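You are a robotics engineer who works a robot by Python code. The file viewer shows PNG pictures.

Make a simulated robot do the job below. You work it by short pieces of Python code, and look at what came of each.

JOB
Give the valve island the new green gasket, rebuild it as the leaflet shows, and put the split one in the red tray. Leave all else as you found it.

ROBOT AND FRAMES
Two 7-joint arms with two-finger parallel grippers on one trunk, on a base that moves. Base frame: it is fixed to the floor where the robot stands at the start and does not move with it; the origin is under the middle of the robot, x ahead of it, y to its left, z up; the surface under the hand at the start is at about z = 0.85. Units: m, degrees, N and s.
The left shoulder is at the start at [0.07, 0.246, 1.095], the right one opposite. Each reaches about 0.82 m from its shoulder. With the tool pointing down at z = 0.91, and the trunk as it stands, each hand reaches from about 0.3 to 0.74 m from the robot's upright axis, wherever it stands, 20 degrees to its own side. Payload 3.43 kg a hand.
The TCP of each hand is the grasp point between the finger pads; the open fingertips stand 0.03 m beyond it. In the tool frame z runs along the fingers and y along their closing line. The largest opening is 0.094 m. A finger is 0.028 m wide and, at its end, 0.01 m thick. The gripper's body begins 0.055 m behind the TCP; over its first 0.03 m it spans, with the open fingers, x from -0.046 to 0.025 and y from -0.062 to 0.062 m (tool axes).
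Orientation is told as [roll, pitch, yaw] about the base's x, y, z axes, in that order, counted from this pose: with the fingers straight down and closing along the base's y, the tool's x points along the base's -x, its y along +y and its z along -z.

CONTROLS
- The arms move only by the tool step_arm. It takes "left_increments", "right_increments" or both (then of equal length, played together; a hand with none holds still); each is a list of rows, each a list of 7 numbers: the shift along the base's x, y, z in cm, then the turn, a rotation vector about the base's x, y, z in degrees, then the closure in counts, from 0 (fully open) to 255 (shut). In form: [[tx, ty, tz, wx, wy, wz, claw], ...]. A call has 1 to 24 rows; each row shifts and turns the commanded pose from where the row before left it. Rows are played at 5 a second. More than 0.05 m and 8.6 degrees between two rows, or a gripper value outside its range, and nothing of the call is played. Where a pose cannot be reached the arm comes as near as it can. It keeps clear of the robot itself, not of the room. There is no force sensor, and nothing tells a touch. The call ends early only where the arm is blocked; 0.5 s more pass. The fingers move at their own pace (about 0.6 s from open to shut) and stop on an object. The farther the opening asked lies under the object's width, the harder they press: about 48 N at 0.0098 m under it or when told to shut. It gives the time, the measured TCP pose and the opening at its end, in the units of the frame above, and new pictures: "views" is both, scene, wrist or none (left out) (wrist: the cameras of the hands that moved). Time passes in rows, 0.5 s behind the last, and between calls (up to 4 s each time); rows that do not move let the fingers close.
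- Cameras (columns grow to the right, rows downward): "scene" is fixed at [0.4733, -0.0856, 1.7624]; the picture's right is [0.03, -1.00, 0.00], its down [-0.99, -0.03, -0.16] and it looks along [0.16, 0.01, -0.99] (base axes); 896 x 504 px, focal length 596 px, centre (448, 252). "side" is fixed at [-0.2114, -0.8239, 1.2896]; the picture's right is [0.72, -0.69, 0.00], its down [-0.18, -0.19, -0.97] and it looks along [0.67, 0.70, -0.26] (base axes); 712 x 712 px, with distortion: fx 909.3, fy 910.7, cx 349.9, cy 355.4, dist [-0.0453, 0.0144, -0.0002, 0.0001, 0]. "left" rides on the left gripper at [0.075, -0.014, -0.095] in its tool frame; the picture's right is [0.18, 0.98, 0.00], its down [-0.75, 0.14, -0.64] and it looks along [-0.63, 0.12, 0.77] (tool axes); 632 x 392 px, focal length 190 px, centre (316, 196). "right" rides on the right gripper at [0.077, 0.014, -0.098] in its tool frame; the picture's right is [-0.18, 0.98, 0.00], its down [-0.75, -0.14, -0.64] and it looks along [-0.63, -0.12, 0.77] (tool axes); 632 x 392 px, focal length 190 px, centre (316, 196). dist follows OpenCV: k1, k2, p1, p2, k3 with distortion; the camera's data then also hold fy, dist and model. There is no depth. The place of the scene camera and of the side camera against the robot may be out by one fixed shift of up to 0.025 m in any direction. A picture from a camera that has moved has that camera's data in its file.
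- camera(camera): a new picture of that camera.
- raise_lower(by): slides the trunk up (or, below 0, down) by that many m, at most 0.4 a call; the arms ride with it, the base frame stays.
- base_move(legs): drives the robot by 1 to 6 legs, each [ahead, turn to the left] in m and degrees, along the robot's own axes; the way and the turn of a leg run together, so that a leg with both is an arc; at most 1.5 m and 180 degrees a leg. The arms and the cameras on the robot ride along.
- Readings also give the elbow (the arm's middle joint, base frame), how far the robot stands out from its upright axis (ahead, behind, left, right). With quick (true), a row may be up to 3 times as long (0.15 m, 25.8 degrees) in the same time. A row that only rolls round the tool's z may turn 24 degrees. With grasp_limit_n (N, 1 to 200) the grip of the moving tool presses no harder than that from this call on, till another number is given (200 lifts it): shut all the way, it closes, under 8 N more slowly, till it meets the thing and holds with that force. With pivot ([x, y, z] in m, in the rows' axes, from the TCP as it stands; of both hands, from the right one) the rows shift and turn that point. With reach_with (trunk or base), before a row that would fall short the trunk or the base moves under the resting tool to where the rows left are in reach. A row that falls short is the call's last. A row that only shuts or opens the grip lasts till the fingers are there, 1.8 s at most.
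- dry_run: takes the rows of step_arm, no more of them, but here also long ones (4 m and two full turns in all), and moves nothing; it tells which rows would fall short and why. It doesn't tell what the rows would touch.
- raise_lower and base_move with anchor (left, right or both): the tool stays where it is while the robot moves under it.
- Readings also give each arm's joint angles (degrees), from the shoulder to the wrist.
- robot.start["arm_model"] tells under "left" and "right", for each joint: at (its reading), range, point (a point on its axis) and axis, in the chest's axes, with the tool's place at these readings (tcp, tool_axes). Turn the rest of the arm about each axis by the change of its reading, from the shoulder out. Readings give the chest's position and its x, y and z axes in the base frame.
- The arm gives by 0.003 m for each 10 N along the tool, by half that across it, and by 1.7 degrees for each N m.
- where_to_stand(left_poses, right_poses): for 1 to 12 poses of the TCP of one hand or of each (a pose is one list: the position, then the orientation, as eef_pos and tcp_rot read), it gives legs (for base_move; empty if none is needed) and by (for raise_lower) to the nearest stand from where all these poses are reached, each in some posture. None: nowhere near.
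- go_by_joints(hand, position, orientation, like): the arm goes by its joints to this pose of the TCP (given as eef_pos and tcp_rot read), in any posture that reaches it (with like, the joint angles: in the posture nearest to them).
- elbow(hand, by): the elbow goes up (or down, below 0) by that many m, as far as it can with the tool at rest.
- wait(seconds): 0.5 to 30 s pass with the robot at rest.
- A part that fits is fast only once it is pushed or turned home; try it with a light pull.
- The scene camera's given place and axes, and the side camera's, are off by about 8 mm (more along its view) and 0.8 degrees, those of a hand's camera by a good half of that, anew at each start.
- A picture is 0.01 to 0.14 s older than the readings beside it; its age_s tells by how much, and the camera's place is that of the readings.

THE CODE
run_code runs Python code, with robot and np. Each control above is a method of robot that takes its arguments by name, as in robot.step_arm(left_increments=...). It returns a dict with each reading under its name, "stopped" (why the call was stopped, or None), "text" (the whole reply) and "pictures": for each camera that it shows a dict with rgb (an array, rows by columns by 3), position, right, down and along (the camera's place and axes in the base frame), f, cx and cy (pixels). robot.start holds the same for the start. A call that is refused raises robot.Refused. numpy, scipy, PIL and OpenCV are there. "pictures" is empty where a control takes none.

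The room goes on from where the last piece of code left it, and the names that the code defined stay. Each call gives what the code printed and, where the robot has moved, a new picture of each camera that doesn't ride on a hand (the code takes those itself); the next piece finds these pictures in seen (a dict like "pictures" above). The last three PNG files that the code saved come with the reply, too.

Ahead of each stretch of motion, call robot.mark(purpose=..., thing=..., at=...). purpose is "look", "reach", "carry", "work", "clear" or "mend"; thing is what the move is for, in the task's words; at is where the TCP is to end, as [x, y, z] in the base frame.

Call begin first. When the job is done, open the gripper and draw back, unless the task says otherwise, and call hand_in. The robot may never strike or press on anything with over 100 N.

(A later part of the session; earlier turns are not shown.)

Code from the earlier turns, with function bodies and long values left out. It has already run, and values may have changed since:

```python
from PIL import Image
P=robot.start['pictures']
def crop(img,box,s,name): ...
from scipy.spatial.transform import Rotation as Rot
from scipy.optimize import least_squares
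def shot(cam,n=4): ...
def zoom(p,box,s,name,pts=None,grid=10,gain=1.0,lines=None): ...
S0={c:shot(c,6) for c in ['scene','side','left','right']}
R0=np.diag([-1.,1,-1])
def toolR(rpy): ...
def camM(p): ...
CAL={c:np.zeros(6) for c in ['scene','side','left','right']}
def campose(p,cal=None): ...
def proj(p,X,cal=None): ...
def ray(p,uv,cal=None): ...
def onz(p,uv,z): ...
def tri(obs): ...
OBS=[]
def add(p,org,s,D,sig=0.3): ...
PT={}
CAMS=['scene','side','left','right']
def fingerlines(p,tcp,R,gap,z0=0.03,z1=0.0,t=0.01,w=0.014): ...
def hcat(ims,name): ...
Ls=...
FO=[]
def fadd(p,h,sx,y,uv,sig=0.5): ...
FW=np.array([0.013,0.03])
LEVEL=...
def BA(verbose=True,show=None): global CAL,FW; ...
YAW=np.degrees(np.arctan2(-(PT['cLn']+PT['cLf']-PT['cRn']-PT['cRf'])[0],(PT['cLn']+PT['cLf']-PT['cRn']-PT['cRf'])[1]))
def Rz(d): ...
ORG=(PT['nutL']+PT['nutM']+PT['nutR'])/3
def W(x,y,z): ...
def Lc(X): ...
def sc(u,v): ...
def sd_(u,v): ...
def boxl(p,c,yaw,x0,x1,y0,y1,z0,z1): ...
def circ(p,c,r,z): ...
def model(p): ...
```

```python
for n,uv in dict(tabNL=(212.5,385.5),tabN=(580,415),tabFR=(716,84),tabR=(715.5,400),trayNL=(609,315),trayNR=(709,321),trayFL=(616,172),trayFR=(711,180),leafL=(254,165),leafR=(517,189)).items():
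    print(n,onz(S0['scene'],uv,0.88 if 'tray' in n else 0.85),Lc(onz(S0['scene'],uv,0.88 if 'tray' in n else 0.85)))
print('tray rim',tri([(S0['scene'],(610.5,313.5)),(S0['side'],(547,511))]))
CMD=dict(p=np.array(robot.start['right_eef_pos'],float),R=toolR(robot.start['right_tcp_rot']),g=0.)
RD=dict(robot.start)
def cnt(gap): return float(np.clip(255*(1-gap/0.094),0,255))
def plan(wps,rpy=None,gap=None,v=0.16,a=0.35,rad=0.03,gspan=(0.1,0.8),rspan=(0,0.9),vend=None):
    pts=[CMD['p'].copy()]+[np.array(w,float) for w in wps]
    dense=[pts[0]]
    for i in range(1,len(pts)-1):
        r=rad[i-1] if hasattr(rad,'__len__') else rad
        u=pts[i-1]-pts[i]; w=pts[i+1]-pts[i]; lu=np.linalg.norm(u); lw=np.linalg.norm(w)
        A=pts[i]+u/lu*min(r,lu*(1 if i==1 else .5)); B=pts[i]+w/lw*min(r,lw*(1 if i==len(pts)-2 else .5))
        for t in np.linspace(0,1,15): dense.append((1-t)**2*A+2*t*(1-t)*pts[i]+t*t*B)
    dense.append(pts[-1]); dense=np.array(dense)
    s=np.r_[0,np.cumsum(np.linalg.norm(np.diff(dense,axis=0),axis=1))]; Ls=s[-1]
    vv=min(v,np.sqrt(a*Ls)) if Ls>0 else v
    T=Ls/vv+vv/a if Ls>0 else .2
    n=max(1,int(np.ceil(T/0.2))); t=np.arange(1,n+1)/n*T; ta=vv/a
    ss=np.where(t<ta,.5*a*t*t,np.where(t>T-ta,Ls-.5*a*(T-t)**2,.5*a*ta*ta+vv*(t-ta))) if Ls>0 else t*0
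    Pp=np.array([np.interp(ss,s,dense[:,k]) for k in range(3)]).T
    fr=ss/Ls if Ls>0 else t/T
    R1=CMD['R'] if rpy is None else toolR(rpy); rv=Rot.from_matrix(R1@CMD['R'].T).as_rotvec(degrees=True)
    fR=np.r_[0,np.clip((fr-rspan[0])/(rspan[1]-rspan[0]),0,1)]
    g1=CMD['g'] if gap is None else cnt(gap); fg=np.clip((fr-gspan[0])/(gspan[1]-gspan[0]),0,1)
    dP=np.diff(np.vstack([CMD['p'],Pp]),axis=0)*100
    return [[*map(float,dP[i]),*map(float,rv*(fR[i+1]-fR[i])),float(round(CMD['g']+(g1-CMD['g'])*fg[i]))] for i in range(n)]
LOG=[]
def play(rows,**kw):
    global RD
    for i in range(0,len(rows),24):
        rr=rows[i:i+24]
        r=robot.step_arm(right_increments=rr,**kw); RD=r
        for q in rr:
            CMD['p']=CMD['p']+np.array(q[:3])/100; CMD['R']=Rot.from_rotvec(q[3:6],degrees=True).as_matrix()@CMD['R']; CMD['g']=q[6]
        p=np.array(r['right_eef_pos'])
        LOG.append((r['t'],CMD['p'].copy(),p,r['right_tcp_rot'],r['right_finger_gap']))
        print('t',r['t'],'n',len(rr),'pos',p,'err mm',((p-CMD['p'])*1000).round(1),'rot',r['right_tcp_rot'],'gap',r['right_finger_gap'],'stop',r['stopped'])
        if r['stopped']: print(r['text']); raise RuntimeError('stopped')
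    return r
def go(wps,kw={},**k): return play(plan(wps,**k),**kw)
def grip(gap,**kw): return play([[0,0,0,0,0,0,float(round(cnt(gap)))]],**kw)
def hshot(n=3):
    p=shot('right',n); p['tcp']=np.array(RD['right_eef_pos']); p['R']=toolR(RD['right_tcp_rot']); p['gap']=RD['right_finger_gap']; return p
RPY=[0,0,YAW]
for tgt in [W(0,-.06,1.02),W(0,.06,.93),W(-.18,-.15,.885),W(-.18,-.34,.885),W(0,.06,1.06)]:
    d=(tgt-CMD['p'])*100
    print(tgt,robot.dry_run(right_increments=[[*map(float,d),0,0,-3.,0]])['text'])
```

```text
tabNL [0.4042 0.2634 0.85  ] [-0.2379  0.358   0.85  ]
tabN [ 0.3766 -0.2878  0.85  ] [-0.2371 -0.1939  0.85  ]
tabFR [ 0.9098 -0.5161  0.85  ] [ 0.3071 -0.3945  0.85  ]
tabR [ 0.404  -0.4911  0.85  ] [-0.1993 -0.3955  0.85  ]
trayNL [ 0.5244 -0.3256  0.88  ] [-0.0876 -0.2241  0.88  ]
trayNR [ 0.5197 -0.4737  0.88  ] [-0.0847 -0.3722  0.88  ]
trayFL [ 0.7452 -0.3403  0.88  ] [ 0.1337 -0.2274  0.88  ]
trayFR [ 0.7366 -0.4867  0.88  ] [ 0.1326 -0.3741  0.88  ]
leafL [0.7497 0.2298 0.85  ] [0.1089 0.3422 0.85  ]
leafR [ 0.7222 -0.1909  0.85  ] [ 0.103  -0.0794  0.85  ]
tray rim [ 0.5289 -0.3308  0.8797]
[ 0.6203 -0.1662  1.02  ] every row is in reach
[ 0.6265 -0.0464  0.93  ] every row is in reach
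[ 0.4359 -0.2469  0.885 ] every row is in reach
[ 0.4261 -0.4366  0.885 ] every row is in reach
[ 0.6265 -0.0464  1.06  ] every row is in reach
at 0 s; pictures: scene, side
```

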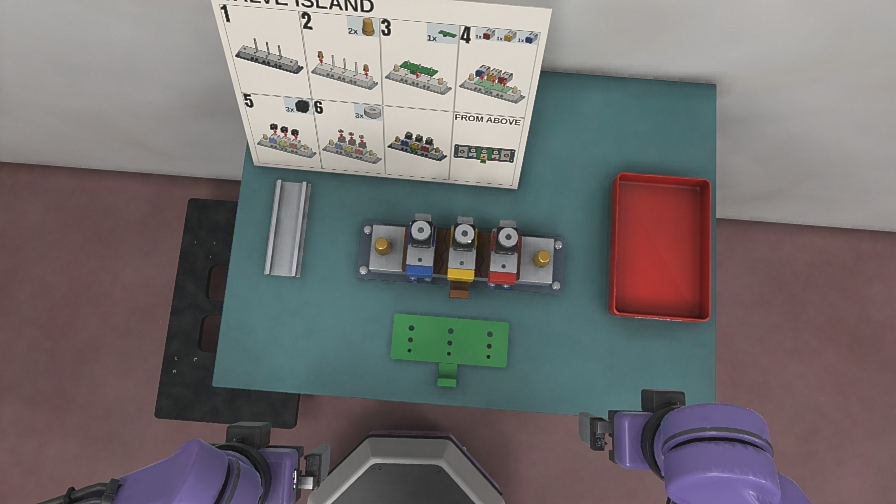

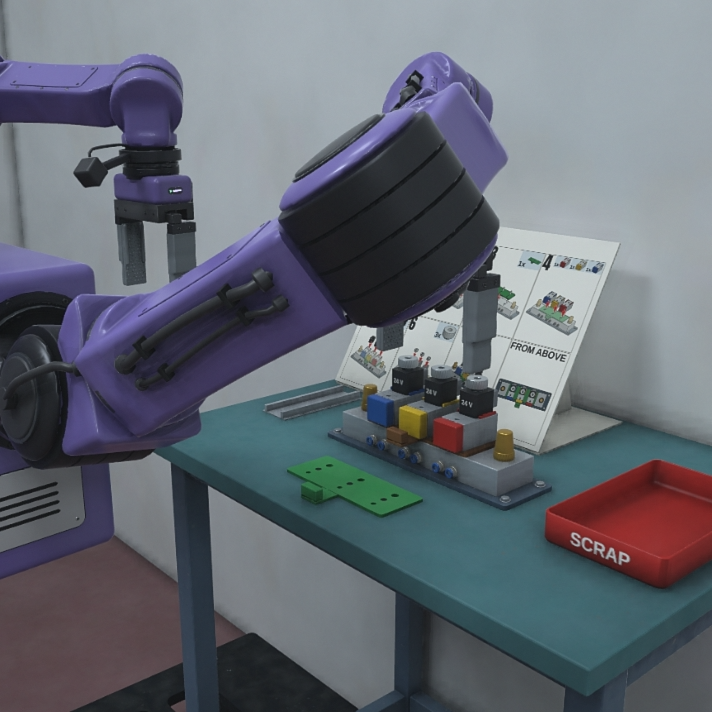

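```python
ST={'R':-0.06,'M':0.0,'L':0.06}
robot.mark(purpose='reach',thing='nut on the red valve',at=W(0,-.06,.9885).tolist())
go([W(-0.01,-.06,1.06),W(0,-.06,1.02)],rpy=RPY,gap=0.044,v=0.2,rad=0.05)
H1=hshot()
print(RD['right_joint angles'],RD['right_elbow'],RD['chest position'])
zoom(H1,(170,40,470,260),4.5,'a.png',pts=proj(H1,np.array(list(PT.values()))),gain=1.4)
```

```text
t 2.7 n 11 pos [ 0.6212 -0.1678  1.0197] err mm [ 0.9 -1.6 -0.3] rot [0.1, 0.0, -2.9] gap 0.044 stop None
[120.1, 19.5, 55.2, 61.1, -22.1, -102.7, 66.2] [0.3239, -0.3211, 1.2207] [0.0004, -0.0006, 1.0938]
at 3 s; pictures: scene, side, a.png
```

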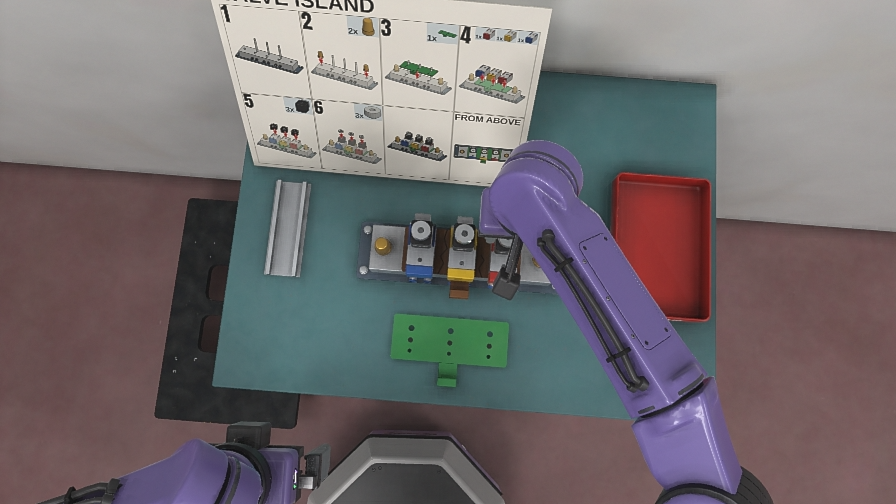

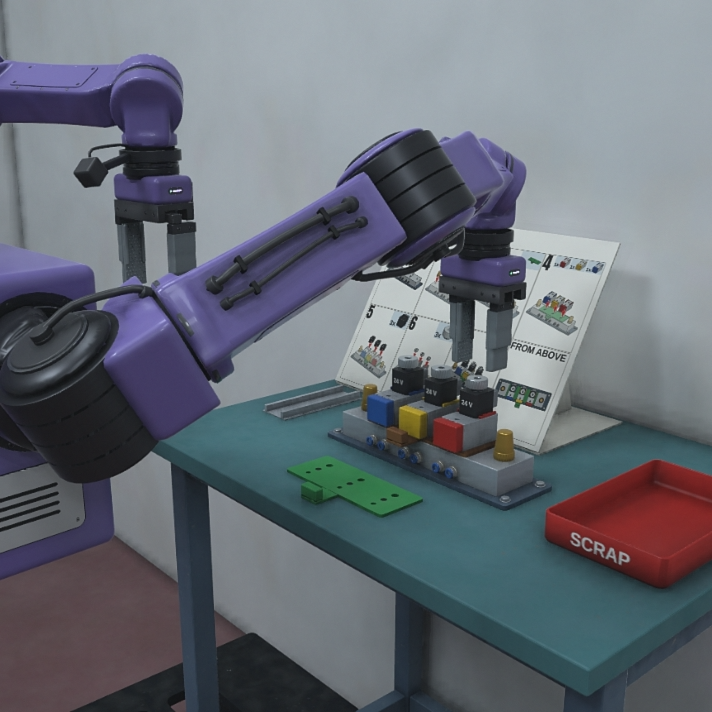

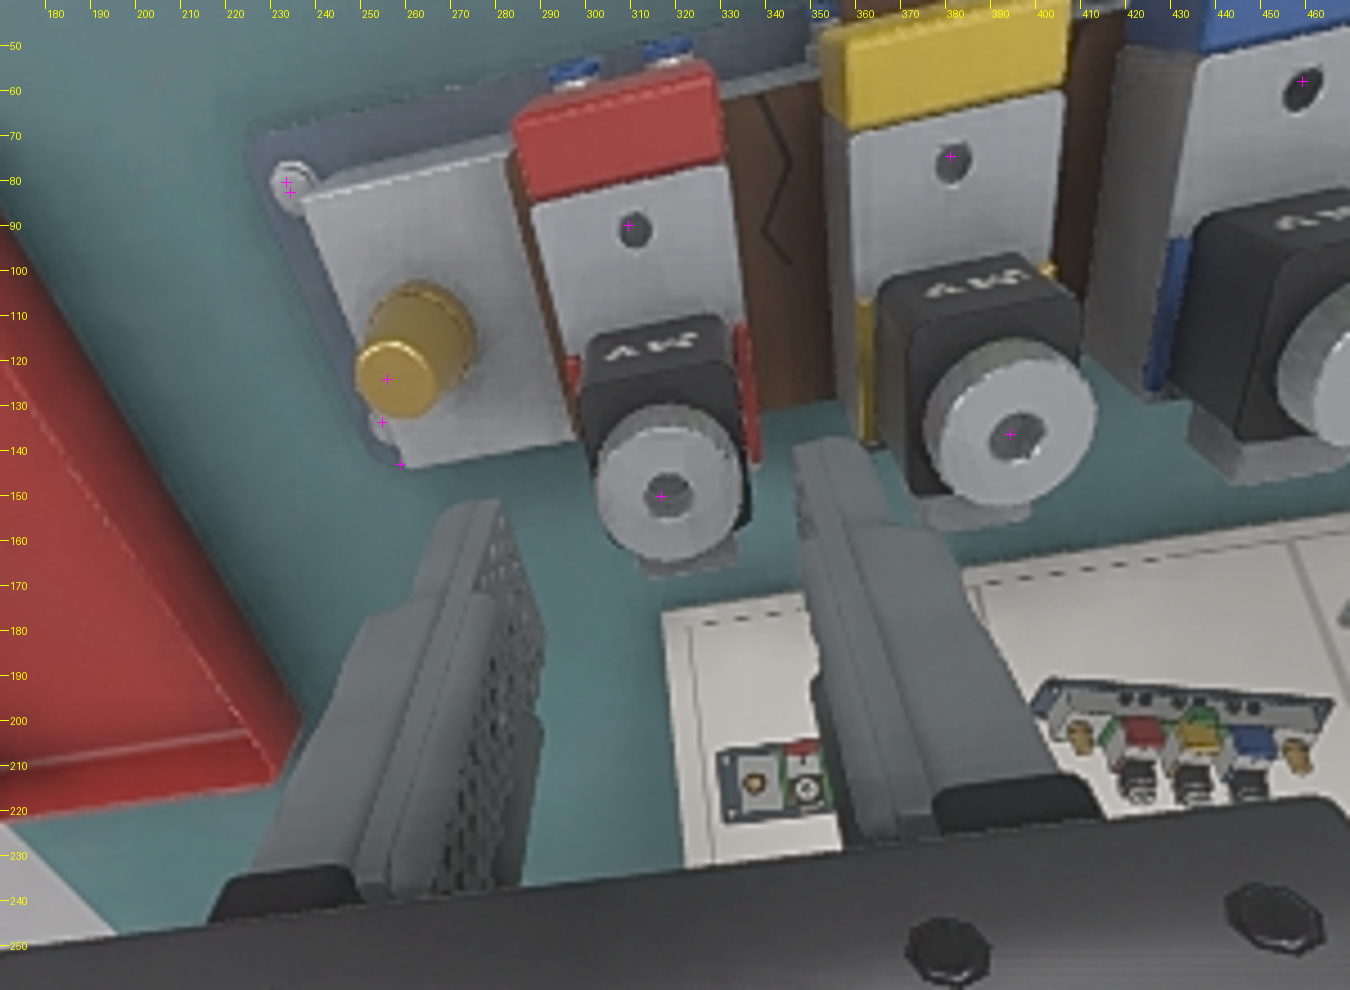

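```python
SD1=shot('side',3)
zoom(H1,(420,0,632,170),6,'a.png',pts=proj(H1,np.array(list(PT.values()))),gain=1.4)
zoom(SD1,(435,290,525,400),10,'b.png',lines=fingerlines(SD1,H1['tcp'],H1['R'],0.044),gain=1.4)
print(H1['position'],H1['tcp']+H1['R']@np.array([0.077,0.014,-0.098]), H1['R'].T@(H1['position']-H1['tcp']), S0['right']['R'].T@(S0['right']['position']-S0['right']['tcp']))
print(robot.start['right_eef_pos'],RD['text'])
```

```text
[ 0.5445 -0.1482  1.1167] [ 0.545  -0.1501  1.1177] [ 0.0776  0.0159 -0.097 ] [ 0.0768  0.0137 -0.099 ]
[0.3854, -0.2955, 1.099] t: 2.7
left_eef_pos: [0.3459, 0.0983, 1.1123]
left_tcp_rot: [0.0, 0.0, 0.0]
left_finger_gap: 0.0939
left_joint angles: [147.3, 38.6, 69.4, 117.8, 102.5, 106.3, -143.9]
left_elbow: [0.2084, 0.4073, 1.2958]
right_eef_pos: [0.6212, -0.1678, 1.0197]
right_tcp_rot: [0.1, 0.0, -2.9]
right_finger_gap: 0.044
right_joint angles: [120.1, 19.5, 55.2, 61.1, -22.1, -102.7, 66.2]
right_elbow: [0.3239, -0.3211, 1.2207]
right joints allow a turn about the tool's z of: [140.0, -280.0]
trunk travel left (down, up): [-0.675, 0.165]
robot x, y, heading: [-0.0011, -0.0006, -0.2]
stands out: [0.679, 0.272, 0.477, 0.4]
chest position: [0.0004, -0.0006, 1.0938]
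chest axes: [[1.0, 0.0, -0.0002], [0.0, 1.0, -0.0001], [0.0002, 0.0001, 1.0]]
at 3 s; pictures: a.png, b.png
```

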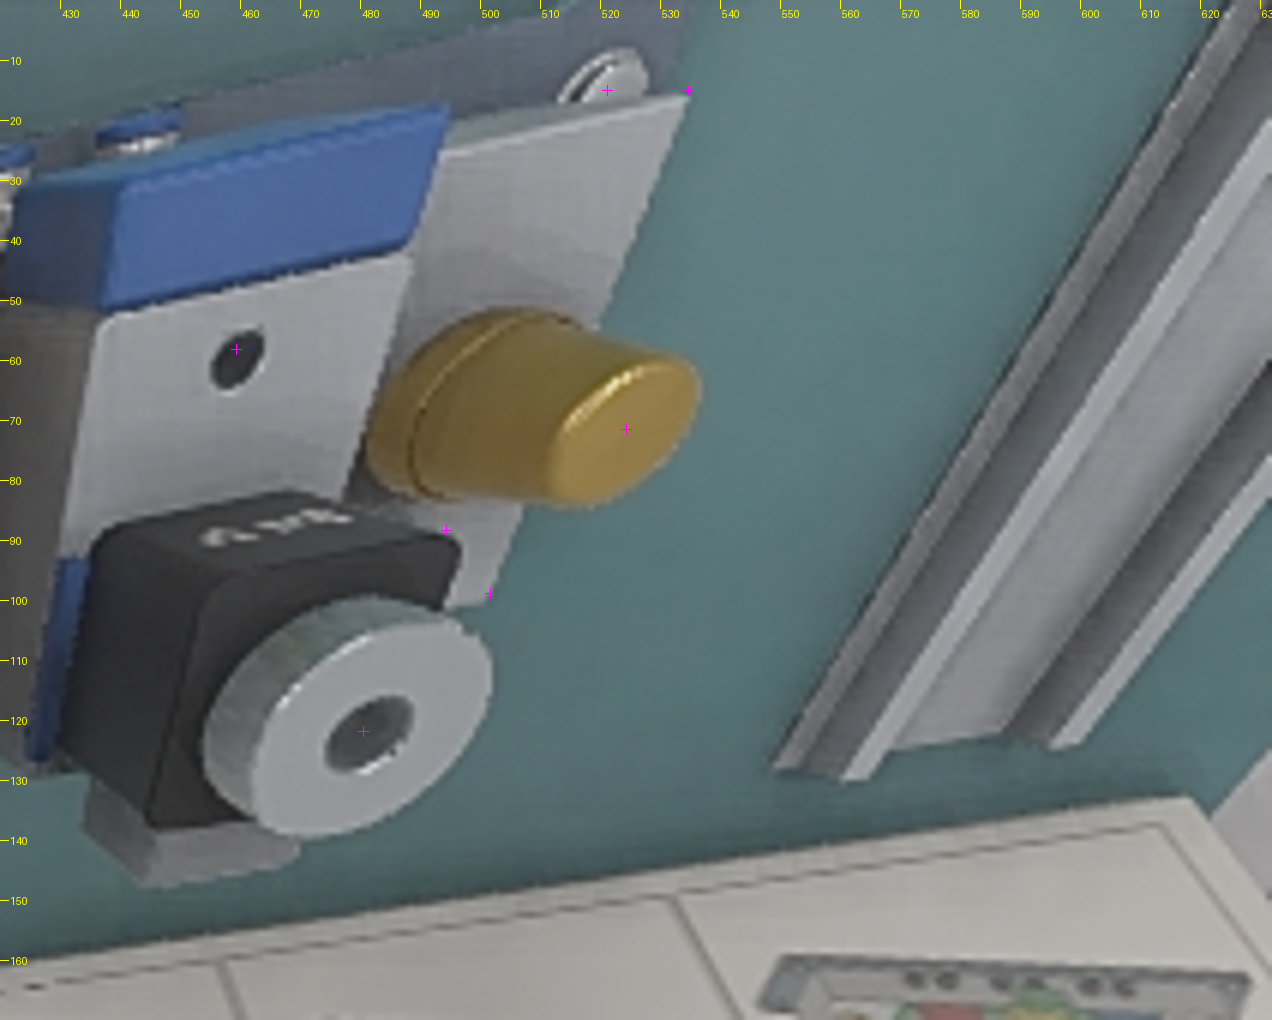

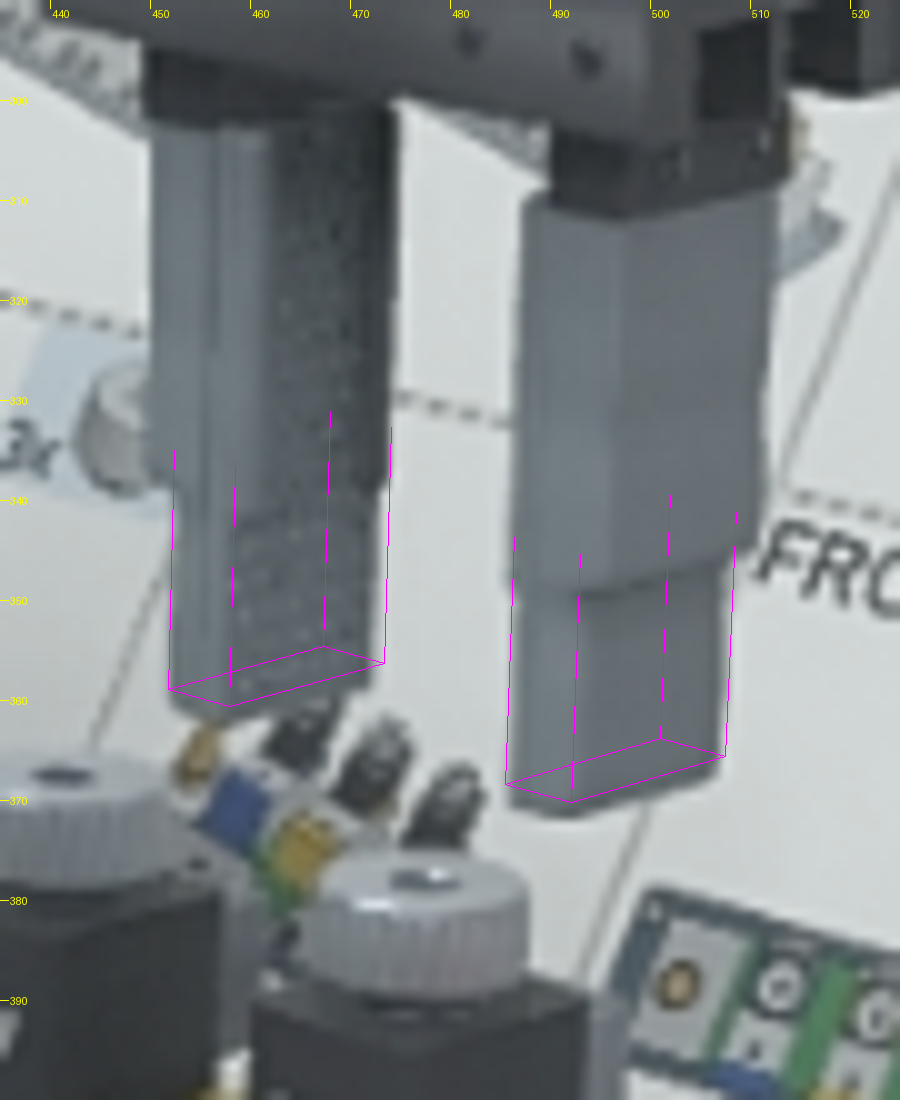

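```python
r=robot.wait(seconds=0.5); print(r['t'],r['right_eef_pos'],r['right_tcp_rot'],r['left_eef_pos'])
q=shot('right',1); print(q['position'],q['right'],q['down'],q['along']); print(H1['position'],H1['right'],H1['down'],H1['along'])
q=shot('left',1); print(q['position'],S0['left']['position'],P['left']['position'])
print(S0['right']['position'],P['right']['position'])
```

```text
3.2 [0.6213, -0.1679, 1.0201] [0.1, -0.1, -2.9] [0.3459, 0.0982, 1.1122]
[ 0.5443 -0.1483  1.117 ] [0.2352 0.9719 0.0003] [ 0.7431 -0.1801  0.6446] [ 0.6266 -0.1514 -0.7646]
[ 0.5445 -0.1482  1.1167] [ 0.2348  0.972  -0.0005] [ 0.7444 -0.1796  0.6432] [ 0.6252 -0.1514 -0.7657]
[0.2702 0.0849 1.2057] [0.27   0.0849 1.2058] [0.27   0.0849 1.2058]
[ 0.3086 -0.2818  1.198 ] [ 0.3086 -0.2818  1.198 ]
at 3 s; pictures: scene, side
```

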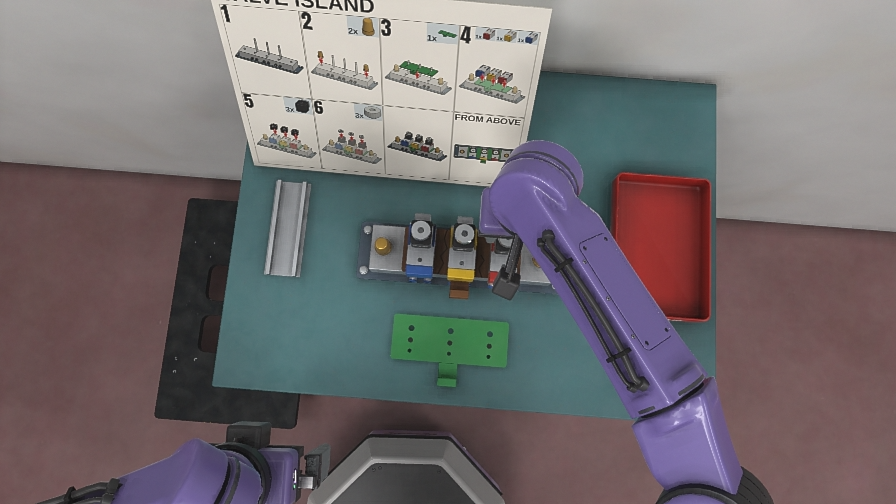

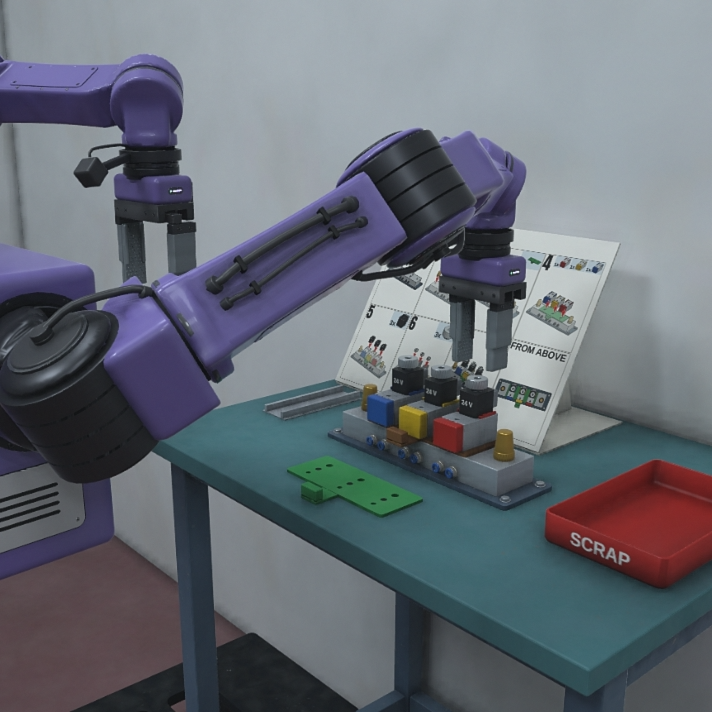

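```python
MT={h:S0[h]['R'].T@camM(S0[h]) for h in('left','right')}
MP={'left':np.array([0.075,-0.014,-0.095]),'right':np.array([0.077,0.014,-0.098])}
def camtcp(p):
    R=camM(p)@MT[p['cam']].T; return np.array(p['position'])-R@MP[p['cam']],R
def rpyof(R): return Rot.from_matrix(R@R0.T).as_euler('xyz',degrees=True)
FO=[(p,*camtcp(S0['left' if t[1]>0 else 'right']),sx,y,uv,sg) for p,t,R,sx,y,uv,sg in FO]
add(H1,(170,40),4.5,dict(nutR=(668,495),nutM=(1017,437),dotR=(635,230),dotM=(953,163),silR=(398,381),cRn=(300,199),cRf=(408,469)),0.4)
add(H1,(420,0),6,dict(dotL=(237,360),nutL=(369,734),silL=(625,434),cLn=(689,95),cLf=(488,603)),0.4)
t,R=camtcp(H1)
FO+=[(S0['side'],t,R,1,.022,np.array([458,362.]),.7),(S0['side'],t,R,-1,.022,np.array([472.2,358.5]),.7),(H1,t,R,1,-.022,np.array([170+499/4.5,40+500/4.5]),.5),(H1,t,R,1,.022,np.array([170+794/4.5,40+448/4.5]),.5)]
BA(show=['nutL','nutM','nutR','dotR','cRn','bigM'])
print(camtcp(H1)[0]-CMD['p'],rpyof(camtcp(H1)[1]))
```

```text
scene [-2.1459 13.3645 -8.332 ] [0.55   0.2832 0.0531] sd [2.9 3.4 1.5]
side [-3.3545 -8.9765 -4.0901] [-0.8058 -0.3366  0.2646] sd [1.8 1.8 1.6]
left [  1.9715  -2.2859 -11.884 ] [-0.2529 -0.1814  0.1083] sd [0.5 0.6 0.8]
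right [-0.3836  1.9543 10.8318] [-0.1314  0.0285 -0.1466] sd [0.3 0.5 0.6]
nutL [ 0.6272 -0.0454  0.9696] [0.6 0.5 0.8]
nutM [ 0.6243 -0.1053  0.9697] [0.6 0.4 0.8]
nutR [ 0.6214 -0.1653  0.9697] [0.6 0.4 0.8]
dotR [ 0.5874 -0.1635  0.925 ] [0.5 0.4 0.8]
cRn [ 0.5706 -0.2392  0.8862] [0.6 0.4 0.8]
bigM [ 0.4963 -0.0912  0.8517] [0.6 0.5 0.8]
[0.0135 0.03  ] [[0.2, 0.1], [0.1, 0.8], [-0.1, -0.3], [-0.7, -0.4], [-0.1, -0.2], [-0.2, 0.5], [-0.1, 0.6], [-0.4, -0.3], [0.3, -0.7], [-0.3, -0.5], [0.6, 0.5], [-0.5, 0.5], [-0.7, -0.4], [-0.0, -1.1], [0.9, -0.5], [-0.8, -0.2]]
scene rms 0.11 [-0.  0. -0.] [0. 0. 0.] []
side rms 0.14 [ 0.  0. -0.] [-0.  0.  0.] []
left rms 0.16 [-0.01  0.01 -0.08] [-0.01 -0.01  0.01] []
right rms 0.17 [0.2  0.08 0.12] [-0.05  0.02 -0.02] []
right rms 0.2 [-0.04  0.05 -0.26] [0.03 0.   0.  ] []
[ 0.0005 -0.0002 -0.0011] [-0.2321 -0.0939 -2.8986]
at 3 s; pictures: none, as the robot has not moved
```

```python
def refit():
    global YAW,ORG,RPY
    d=(PT['cLn']+PT['cLf']-PT['cRn']-PT['cRf'])*2+PT['dotL']-PT['dotR']+PT['nutL']-PT['nutR']
    YAW=np.degrees(np.arctan2(-d[0],d[1])); ORG=(PT['nutL']+PT['nutM']+PT['nutR'])/3; ORG[2]=0; print(YAW,ORG)
refit()
def state(n=2,pr=True):
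    p=hshot(n); t,R=camtcp(p); p['t']=t; p['Rc']=R; p['cmd']=CMD['p'].copy()
    if pr: print('   cam-tcp local',Lc(t),'minus cmd mm',(Rz(YAW).T@(t-CMD['p'])*1000).round(1),'rpy',rpyof(R).round(2))
    return p
OFF=np.array([-0.0004,0.0002,0.0010])
def T(x,y,z): return W(x,y,z)+OFF
go([T(0,-.06,.9905)],v=0.08)
a=state()
grip(0)
b=state()
robot.mark(purpose='work',thing='nut on the red valve: pull off',at=W(0,-.06,.9955).tolist())
go([T(0,-.06,.9955)],v=0.02)
c=state()
hcat([zoom(x,(260,100,380,210),4,None,gain=1.4) for x in(a,b,c)],'a.png')
s=shot('side',2); zoom(s,(430,330,530,440),8,'b.png',gain=1.5)
```

```text
-2.779416683729483 [ 0.6243 -0.1053  0.    ]
t 4.4 n 3 pos [ 0.6212 -0.166   0.9898] err mm [ 0.2 -0.9 -1.7] rot [0.0, -0.1, -2.9] gap 0.044 stop None
   cam-tcp local [ 0.0002 -0.0605  0.9901] minus cmd mm [ 0.6 -0.7 -1.4] rpy [-0.32 -0.27 -2.91]
t 5.3 n 1 pos [ 0.6207 -0.1652  0.9902] err mm [-0.3 -0.1 -1.3] rot [0.0, -0.1, -2.9] gap 0.0248 stop None
   cam-tcp local [ 0.0003 -0.0609  0.9901] minus cmd mm [ 0.7 -1.1 -1.4] rpy [-0.31 -0.29 -2.89]
t 6.1 n 2 pos [ 0.6209 -0.1653  0.9902] err mm [-0.1 -0.2 -6.3] rot [0.0, 0.1, -3.1] gap 0.0248 stop None
   cam-tcp local [ 0.0003 -0.0608  0.9897] minus cmd mm [ 0.7 -1.  -6.8] rpy [-0.32  0.18 -2.84]
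at 6 s; pictures: scene, side, a.png, b.png
```

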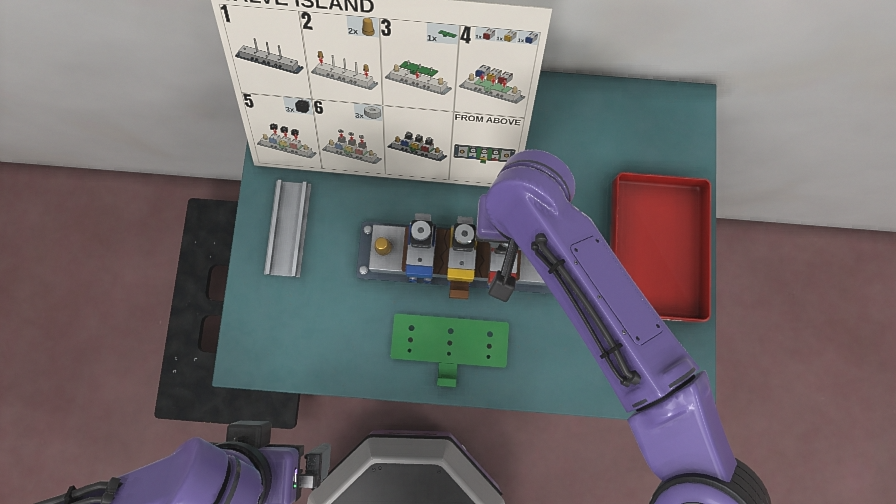

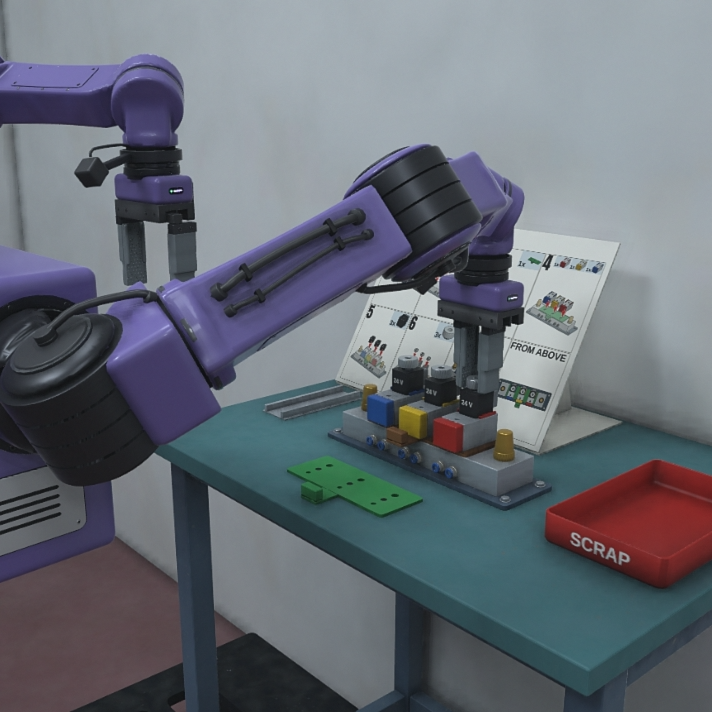

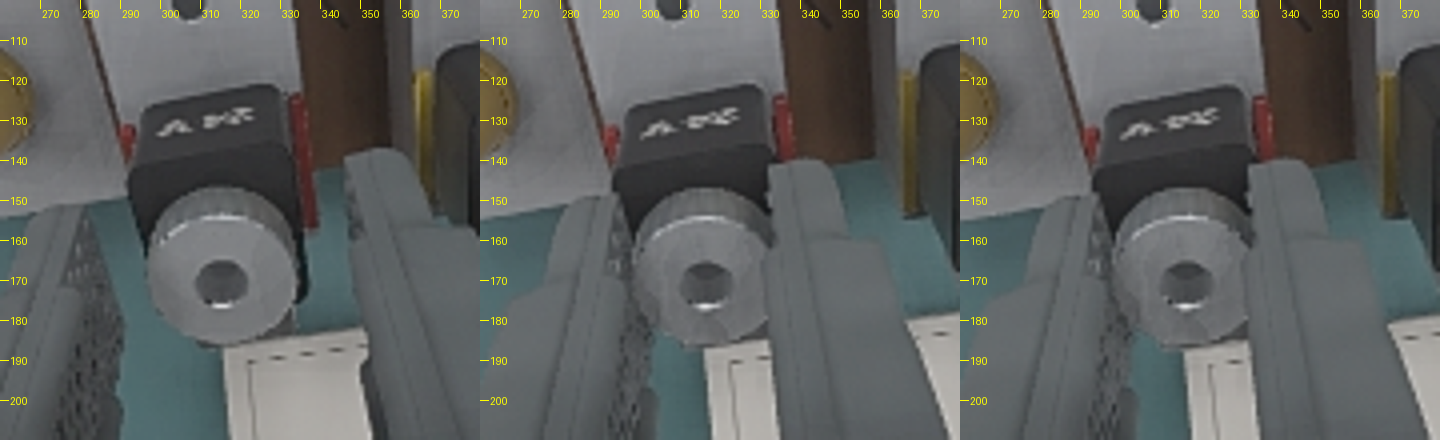

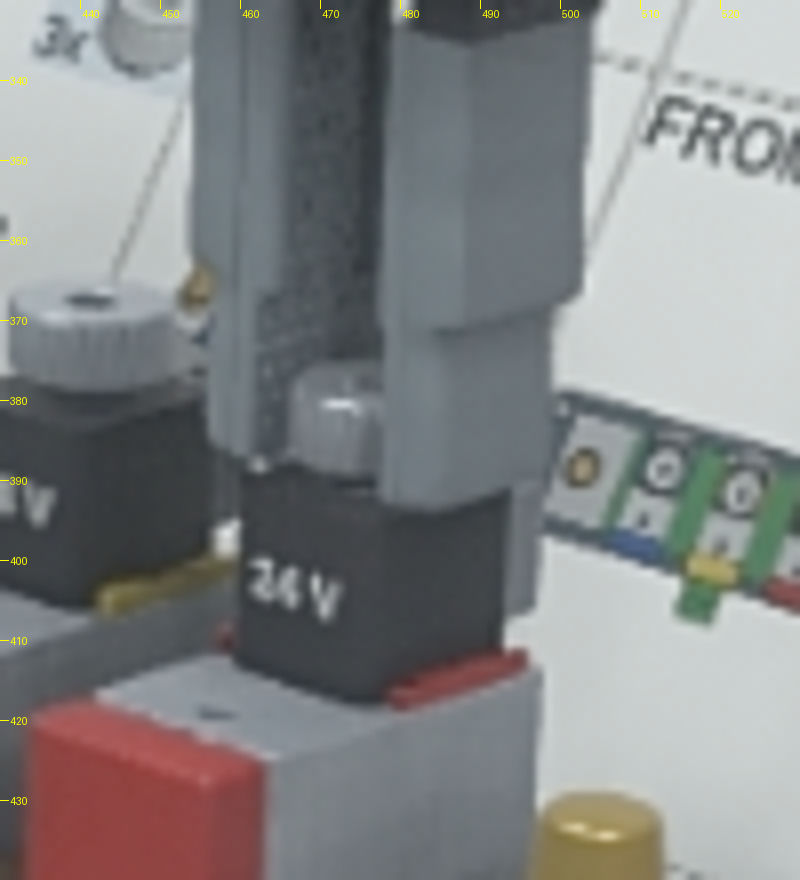

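```python
go([T(0,-.06,.9995)],v=0.02)
c=state()
s=shot('side',2); hcat([zoom(c,(260,100,380,210),6,None,gain=1.4),zoom(s,(430,330,530,440),6,None,gain=1.5)],'b.png')
zoom(S0['scene'],(310,95,390,170),14,'a.png')
```

```text
t 6.8 n 2 pos [ 0.621  -0.1652  0.9902] err mm [ -0.   -0.1 -10.3] rot [0.0, 0.6, -2.8] gap 0.0248 stop None
   cam-tcp local [ 0.0009 -0.0607  0.9901] minus cmd mm [  1.3  -0.9 -10.4] rpy [-0.28  0.49 -2.94]
at 7 s; pictures: scene, side, b.png, a.png
```

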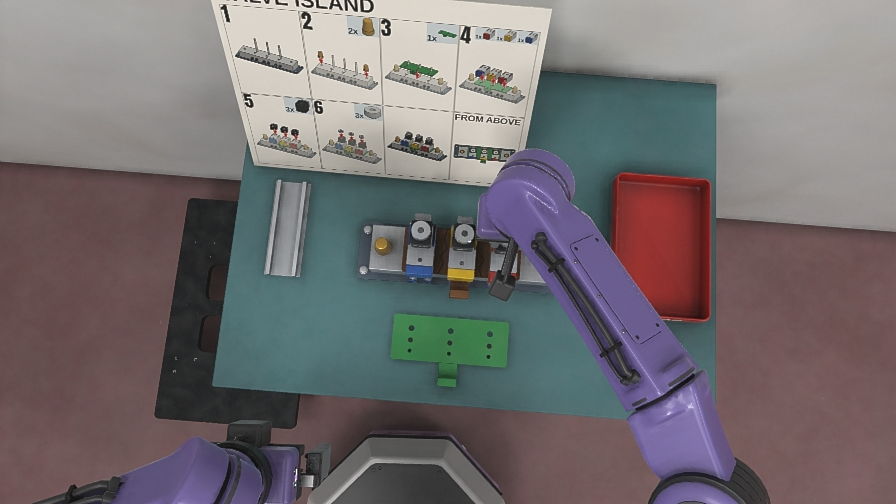

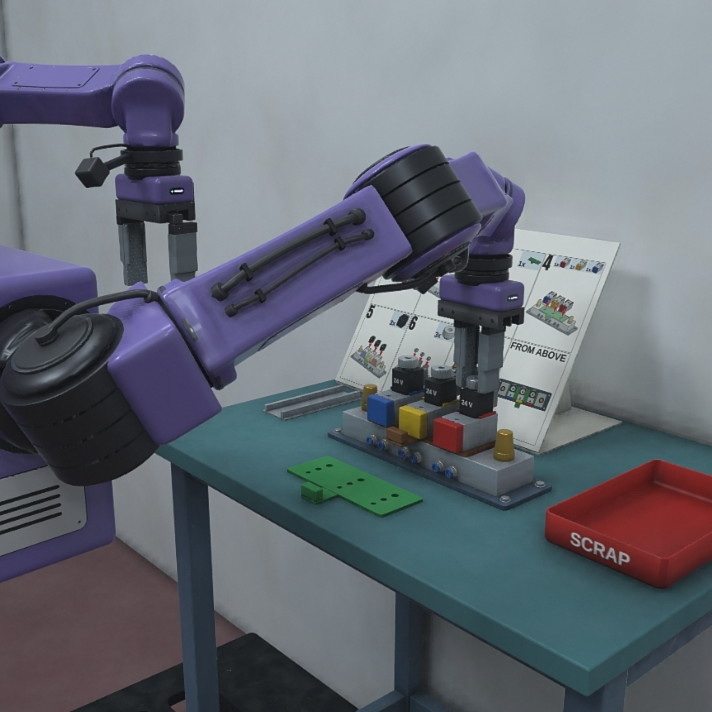

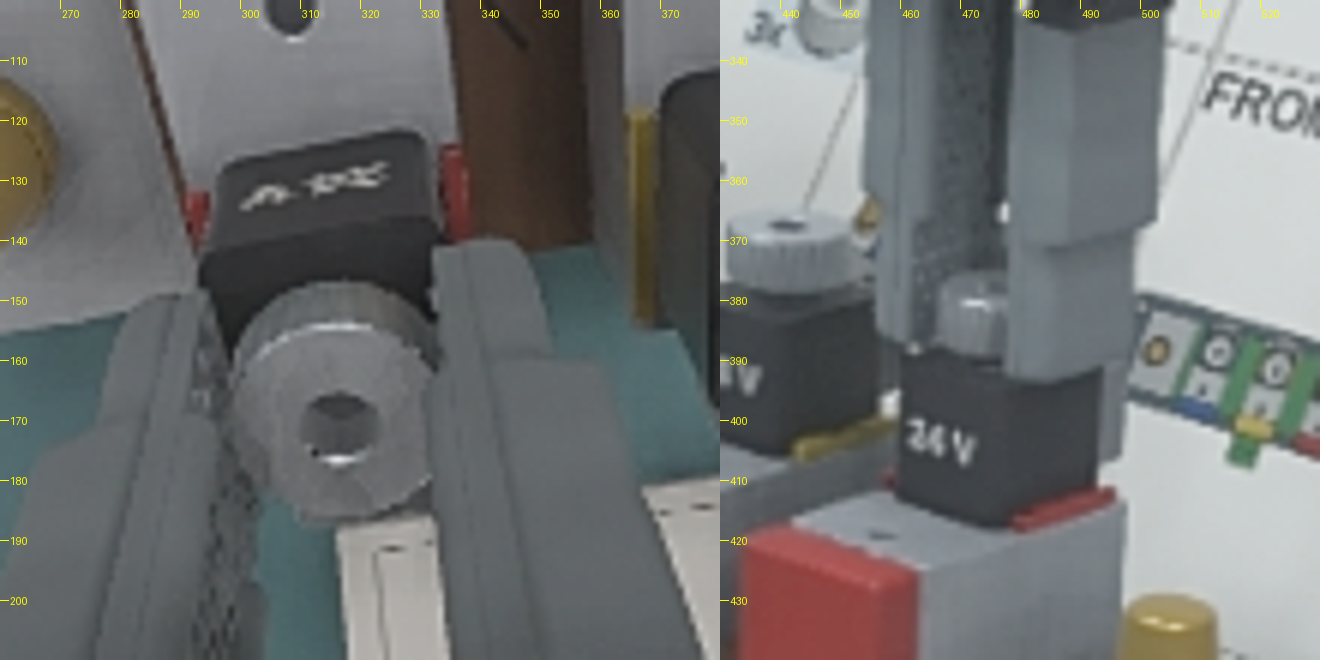

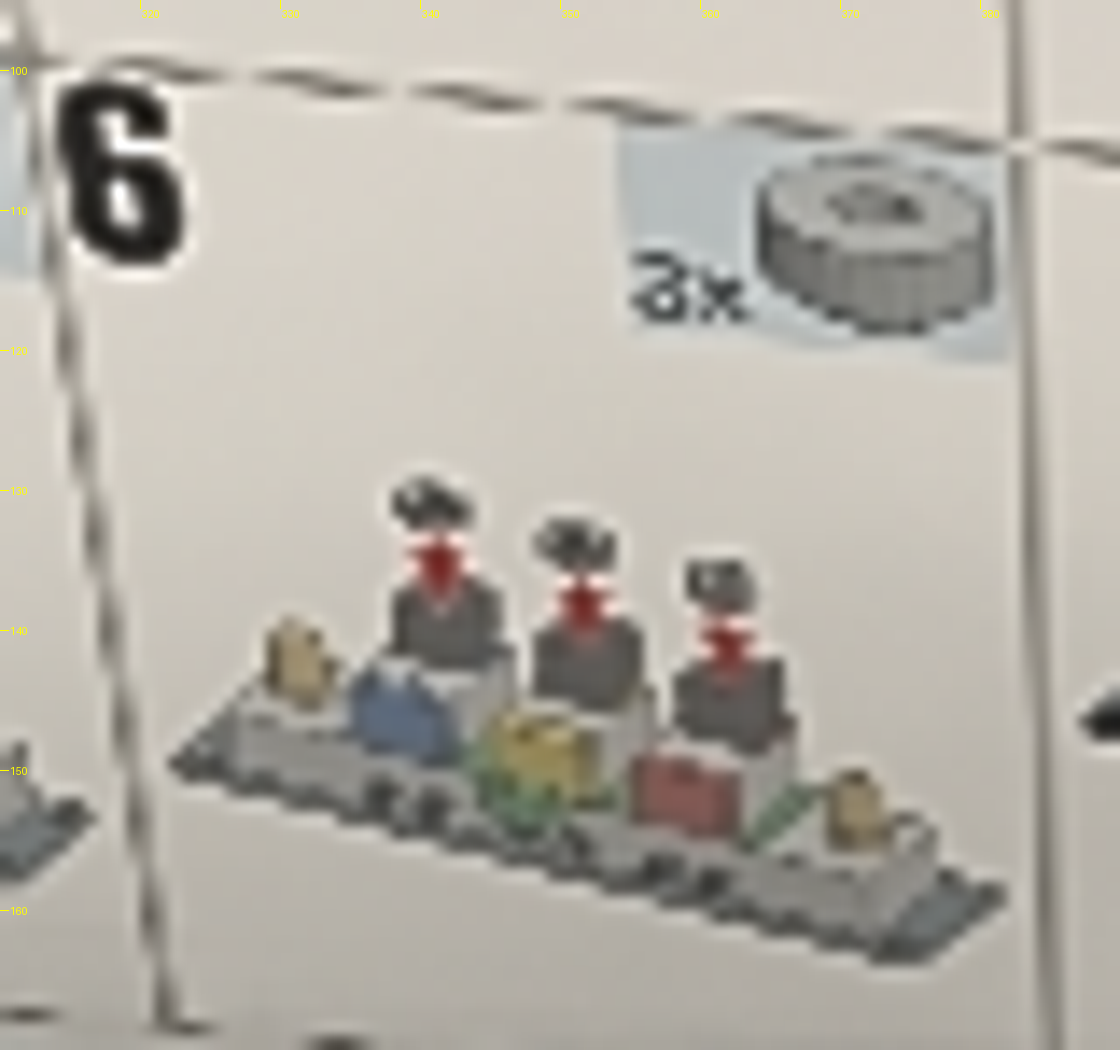

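```python
def turn(deg,dz=0.,step=18,**kw):
    n=max(1,int(np.ceil(abs(deg)/step)))
    return play([[0,0,dz*100/n,0,0,deg/n,CMD['g']] for i in range(n)],**kw)
robot.mark(purpose='work',thing='nut on the red valve: unscrew',at=W(0,-.06,.993).tolist())
play([[0,0,-0.4,0,0,0,255],[0,0,-0.3,0,0,6,255],[0,0,0,0,0,12,255],[0,0,0,0,0,14,255],[0,0,0,0,0,14,255],[0,0,0,0,0,14,255]])
c2=state()
s=shot('side',2); hcat([zoom(c2,(260,100,380,210),6,None,gain=1.4),zoom(s,(430,330,530,440),6,None,gain=1.5)],'b.png')
```

```text
t 8.4 n 6 pos [ 0.6209 -0.1652  0.9905] err mm [-0.1 -0.1 -3. ] rot [0.2, 0.2, 57.1] gap 0.0248 stop None
   cam-tcp local [ 0.0008 -0.0597  0.9902] minus cmd mm [ 1.2  0.1 -3.3] rpy [-0.2   0.09 57.16]
at 8 s; pictures: scene, side, b.png
```

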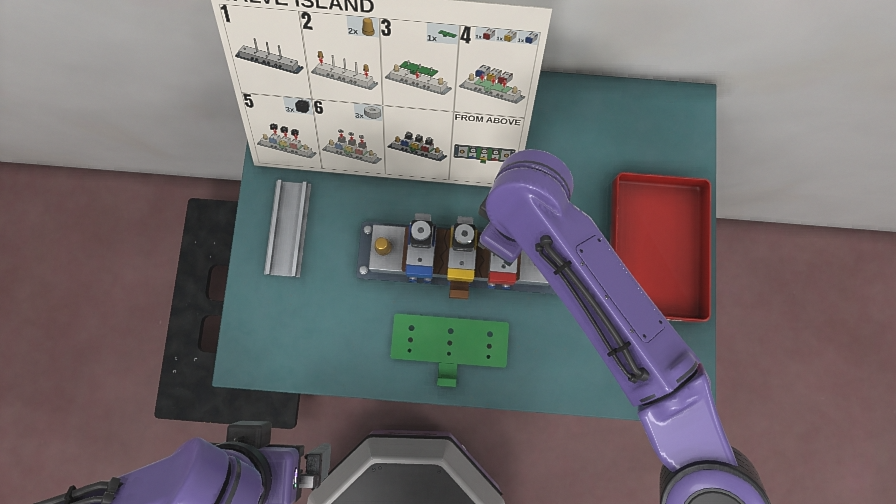

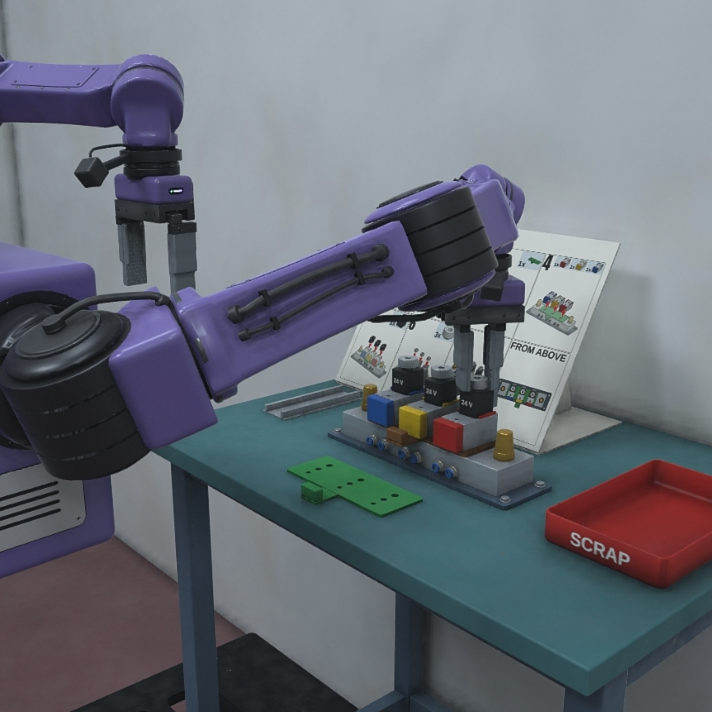

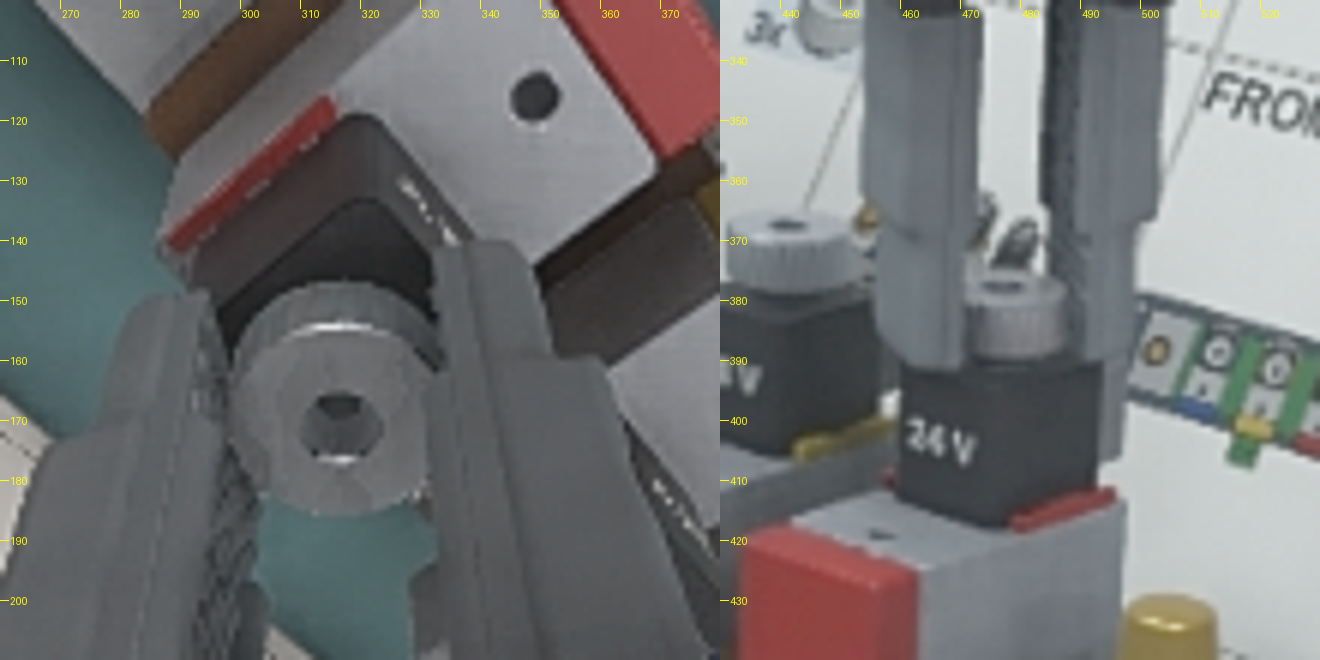

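```python
turn(120,dz=0.001,step=20)
c3=state()
print([l for l in RD['text'].split('\n') if 'allow' in l or 'right_joint' in l])
s=shot('side',2); hcat([zoom(c3,(260,100,380,210),6,None,gain=1.4),zoom(s,(430,330,530,440),6,None,gain=1.5)],'b.png')
```

```text
t 10.1 n 6 pos [ 0.6217 -0.166   0.9914] err mm [ 0.7 -0.9 -3.1] rot [0.2, -0.3, 177.3] gap 0.0248 stop None
   cam-tcp local [ 0.0004 -0.0603  0.9906] minus cmd mm [ 0.8 -0.5 -3.9] rpy [ -0.02  -0.21 177.32]
['right_joint angles: [96.6, 25.6, 93.7, 63.1, -45.4, -122.4, -97.1]', "right joints allow a turn about the tool's z of: [320.0, -100.0]"]
at 10 s; pictures: scene, side, b.png
```

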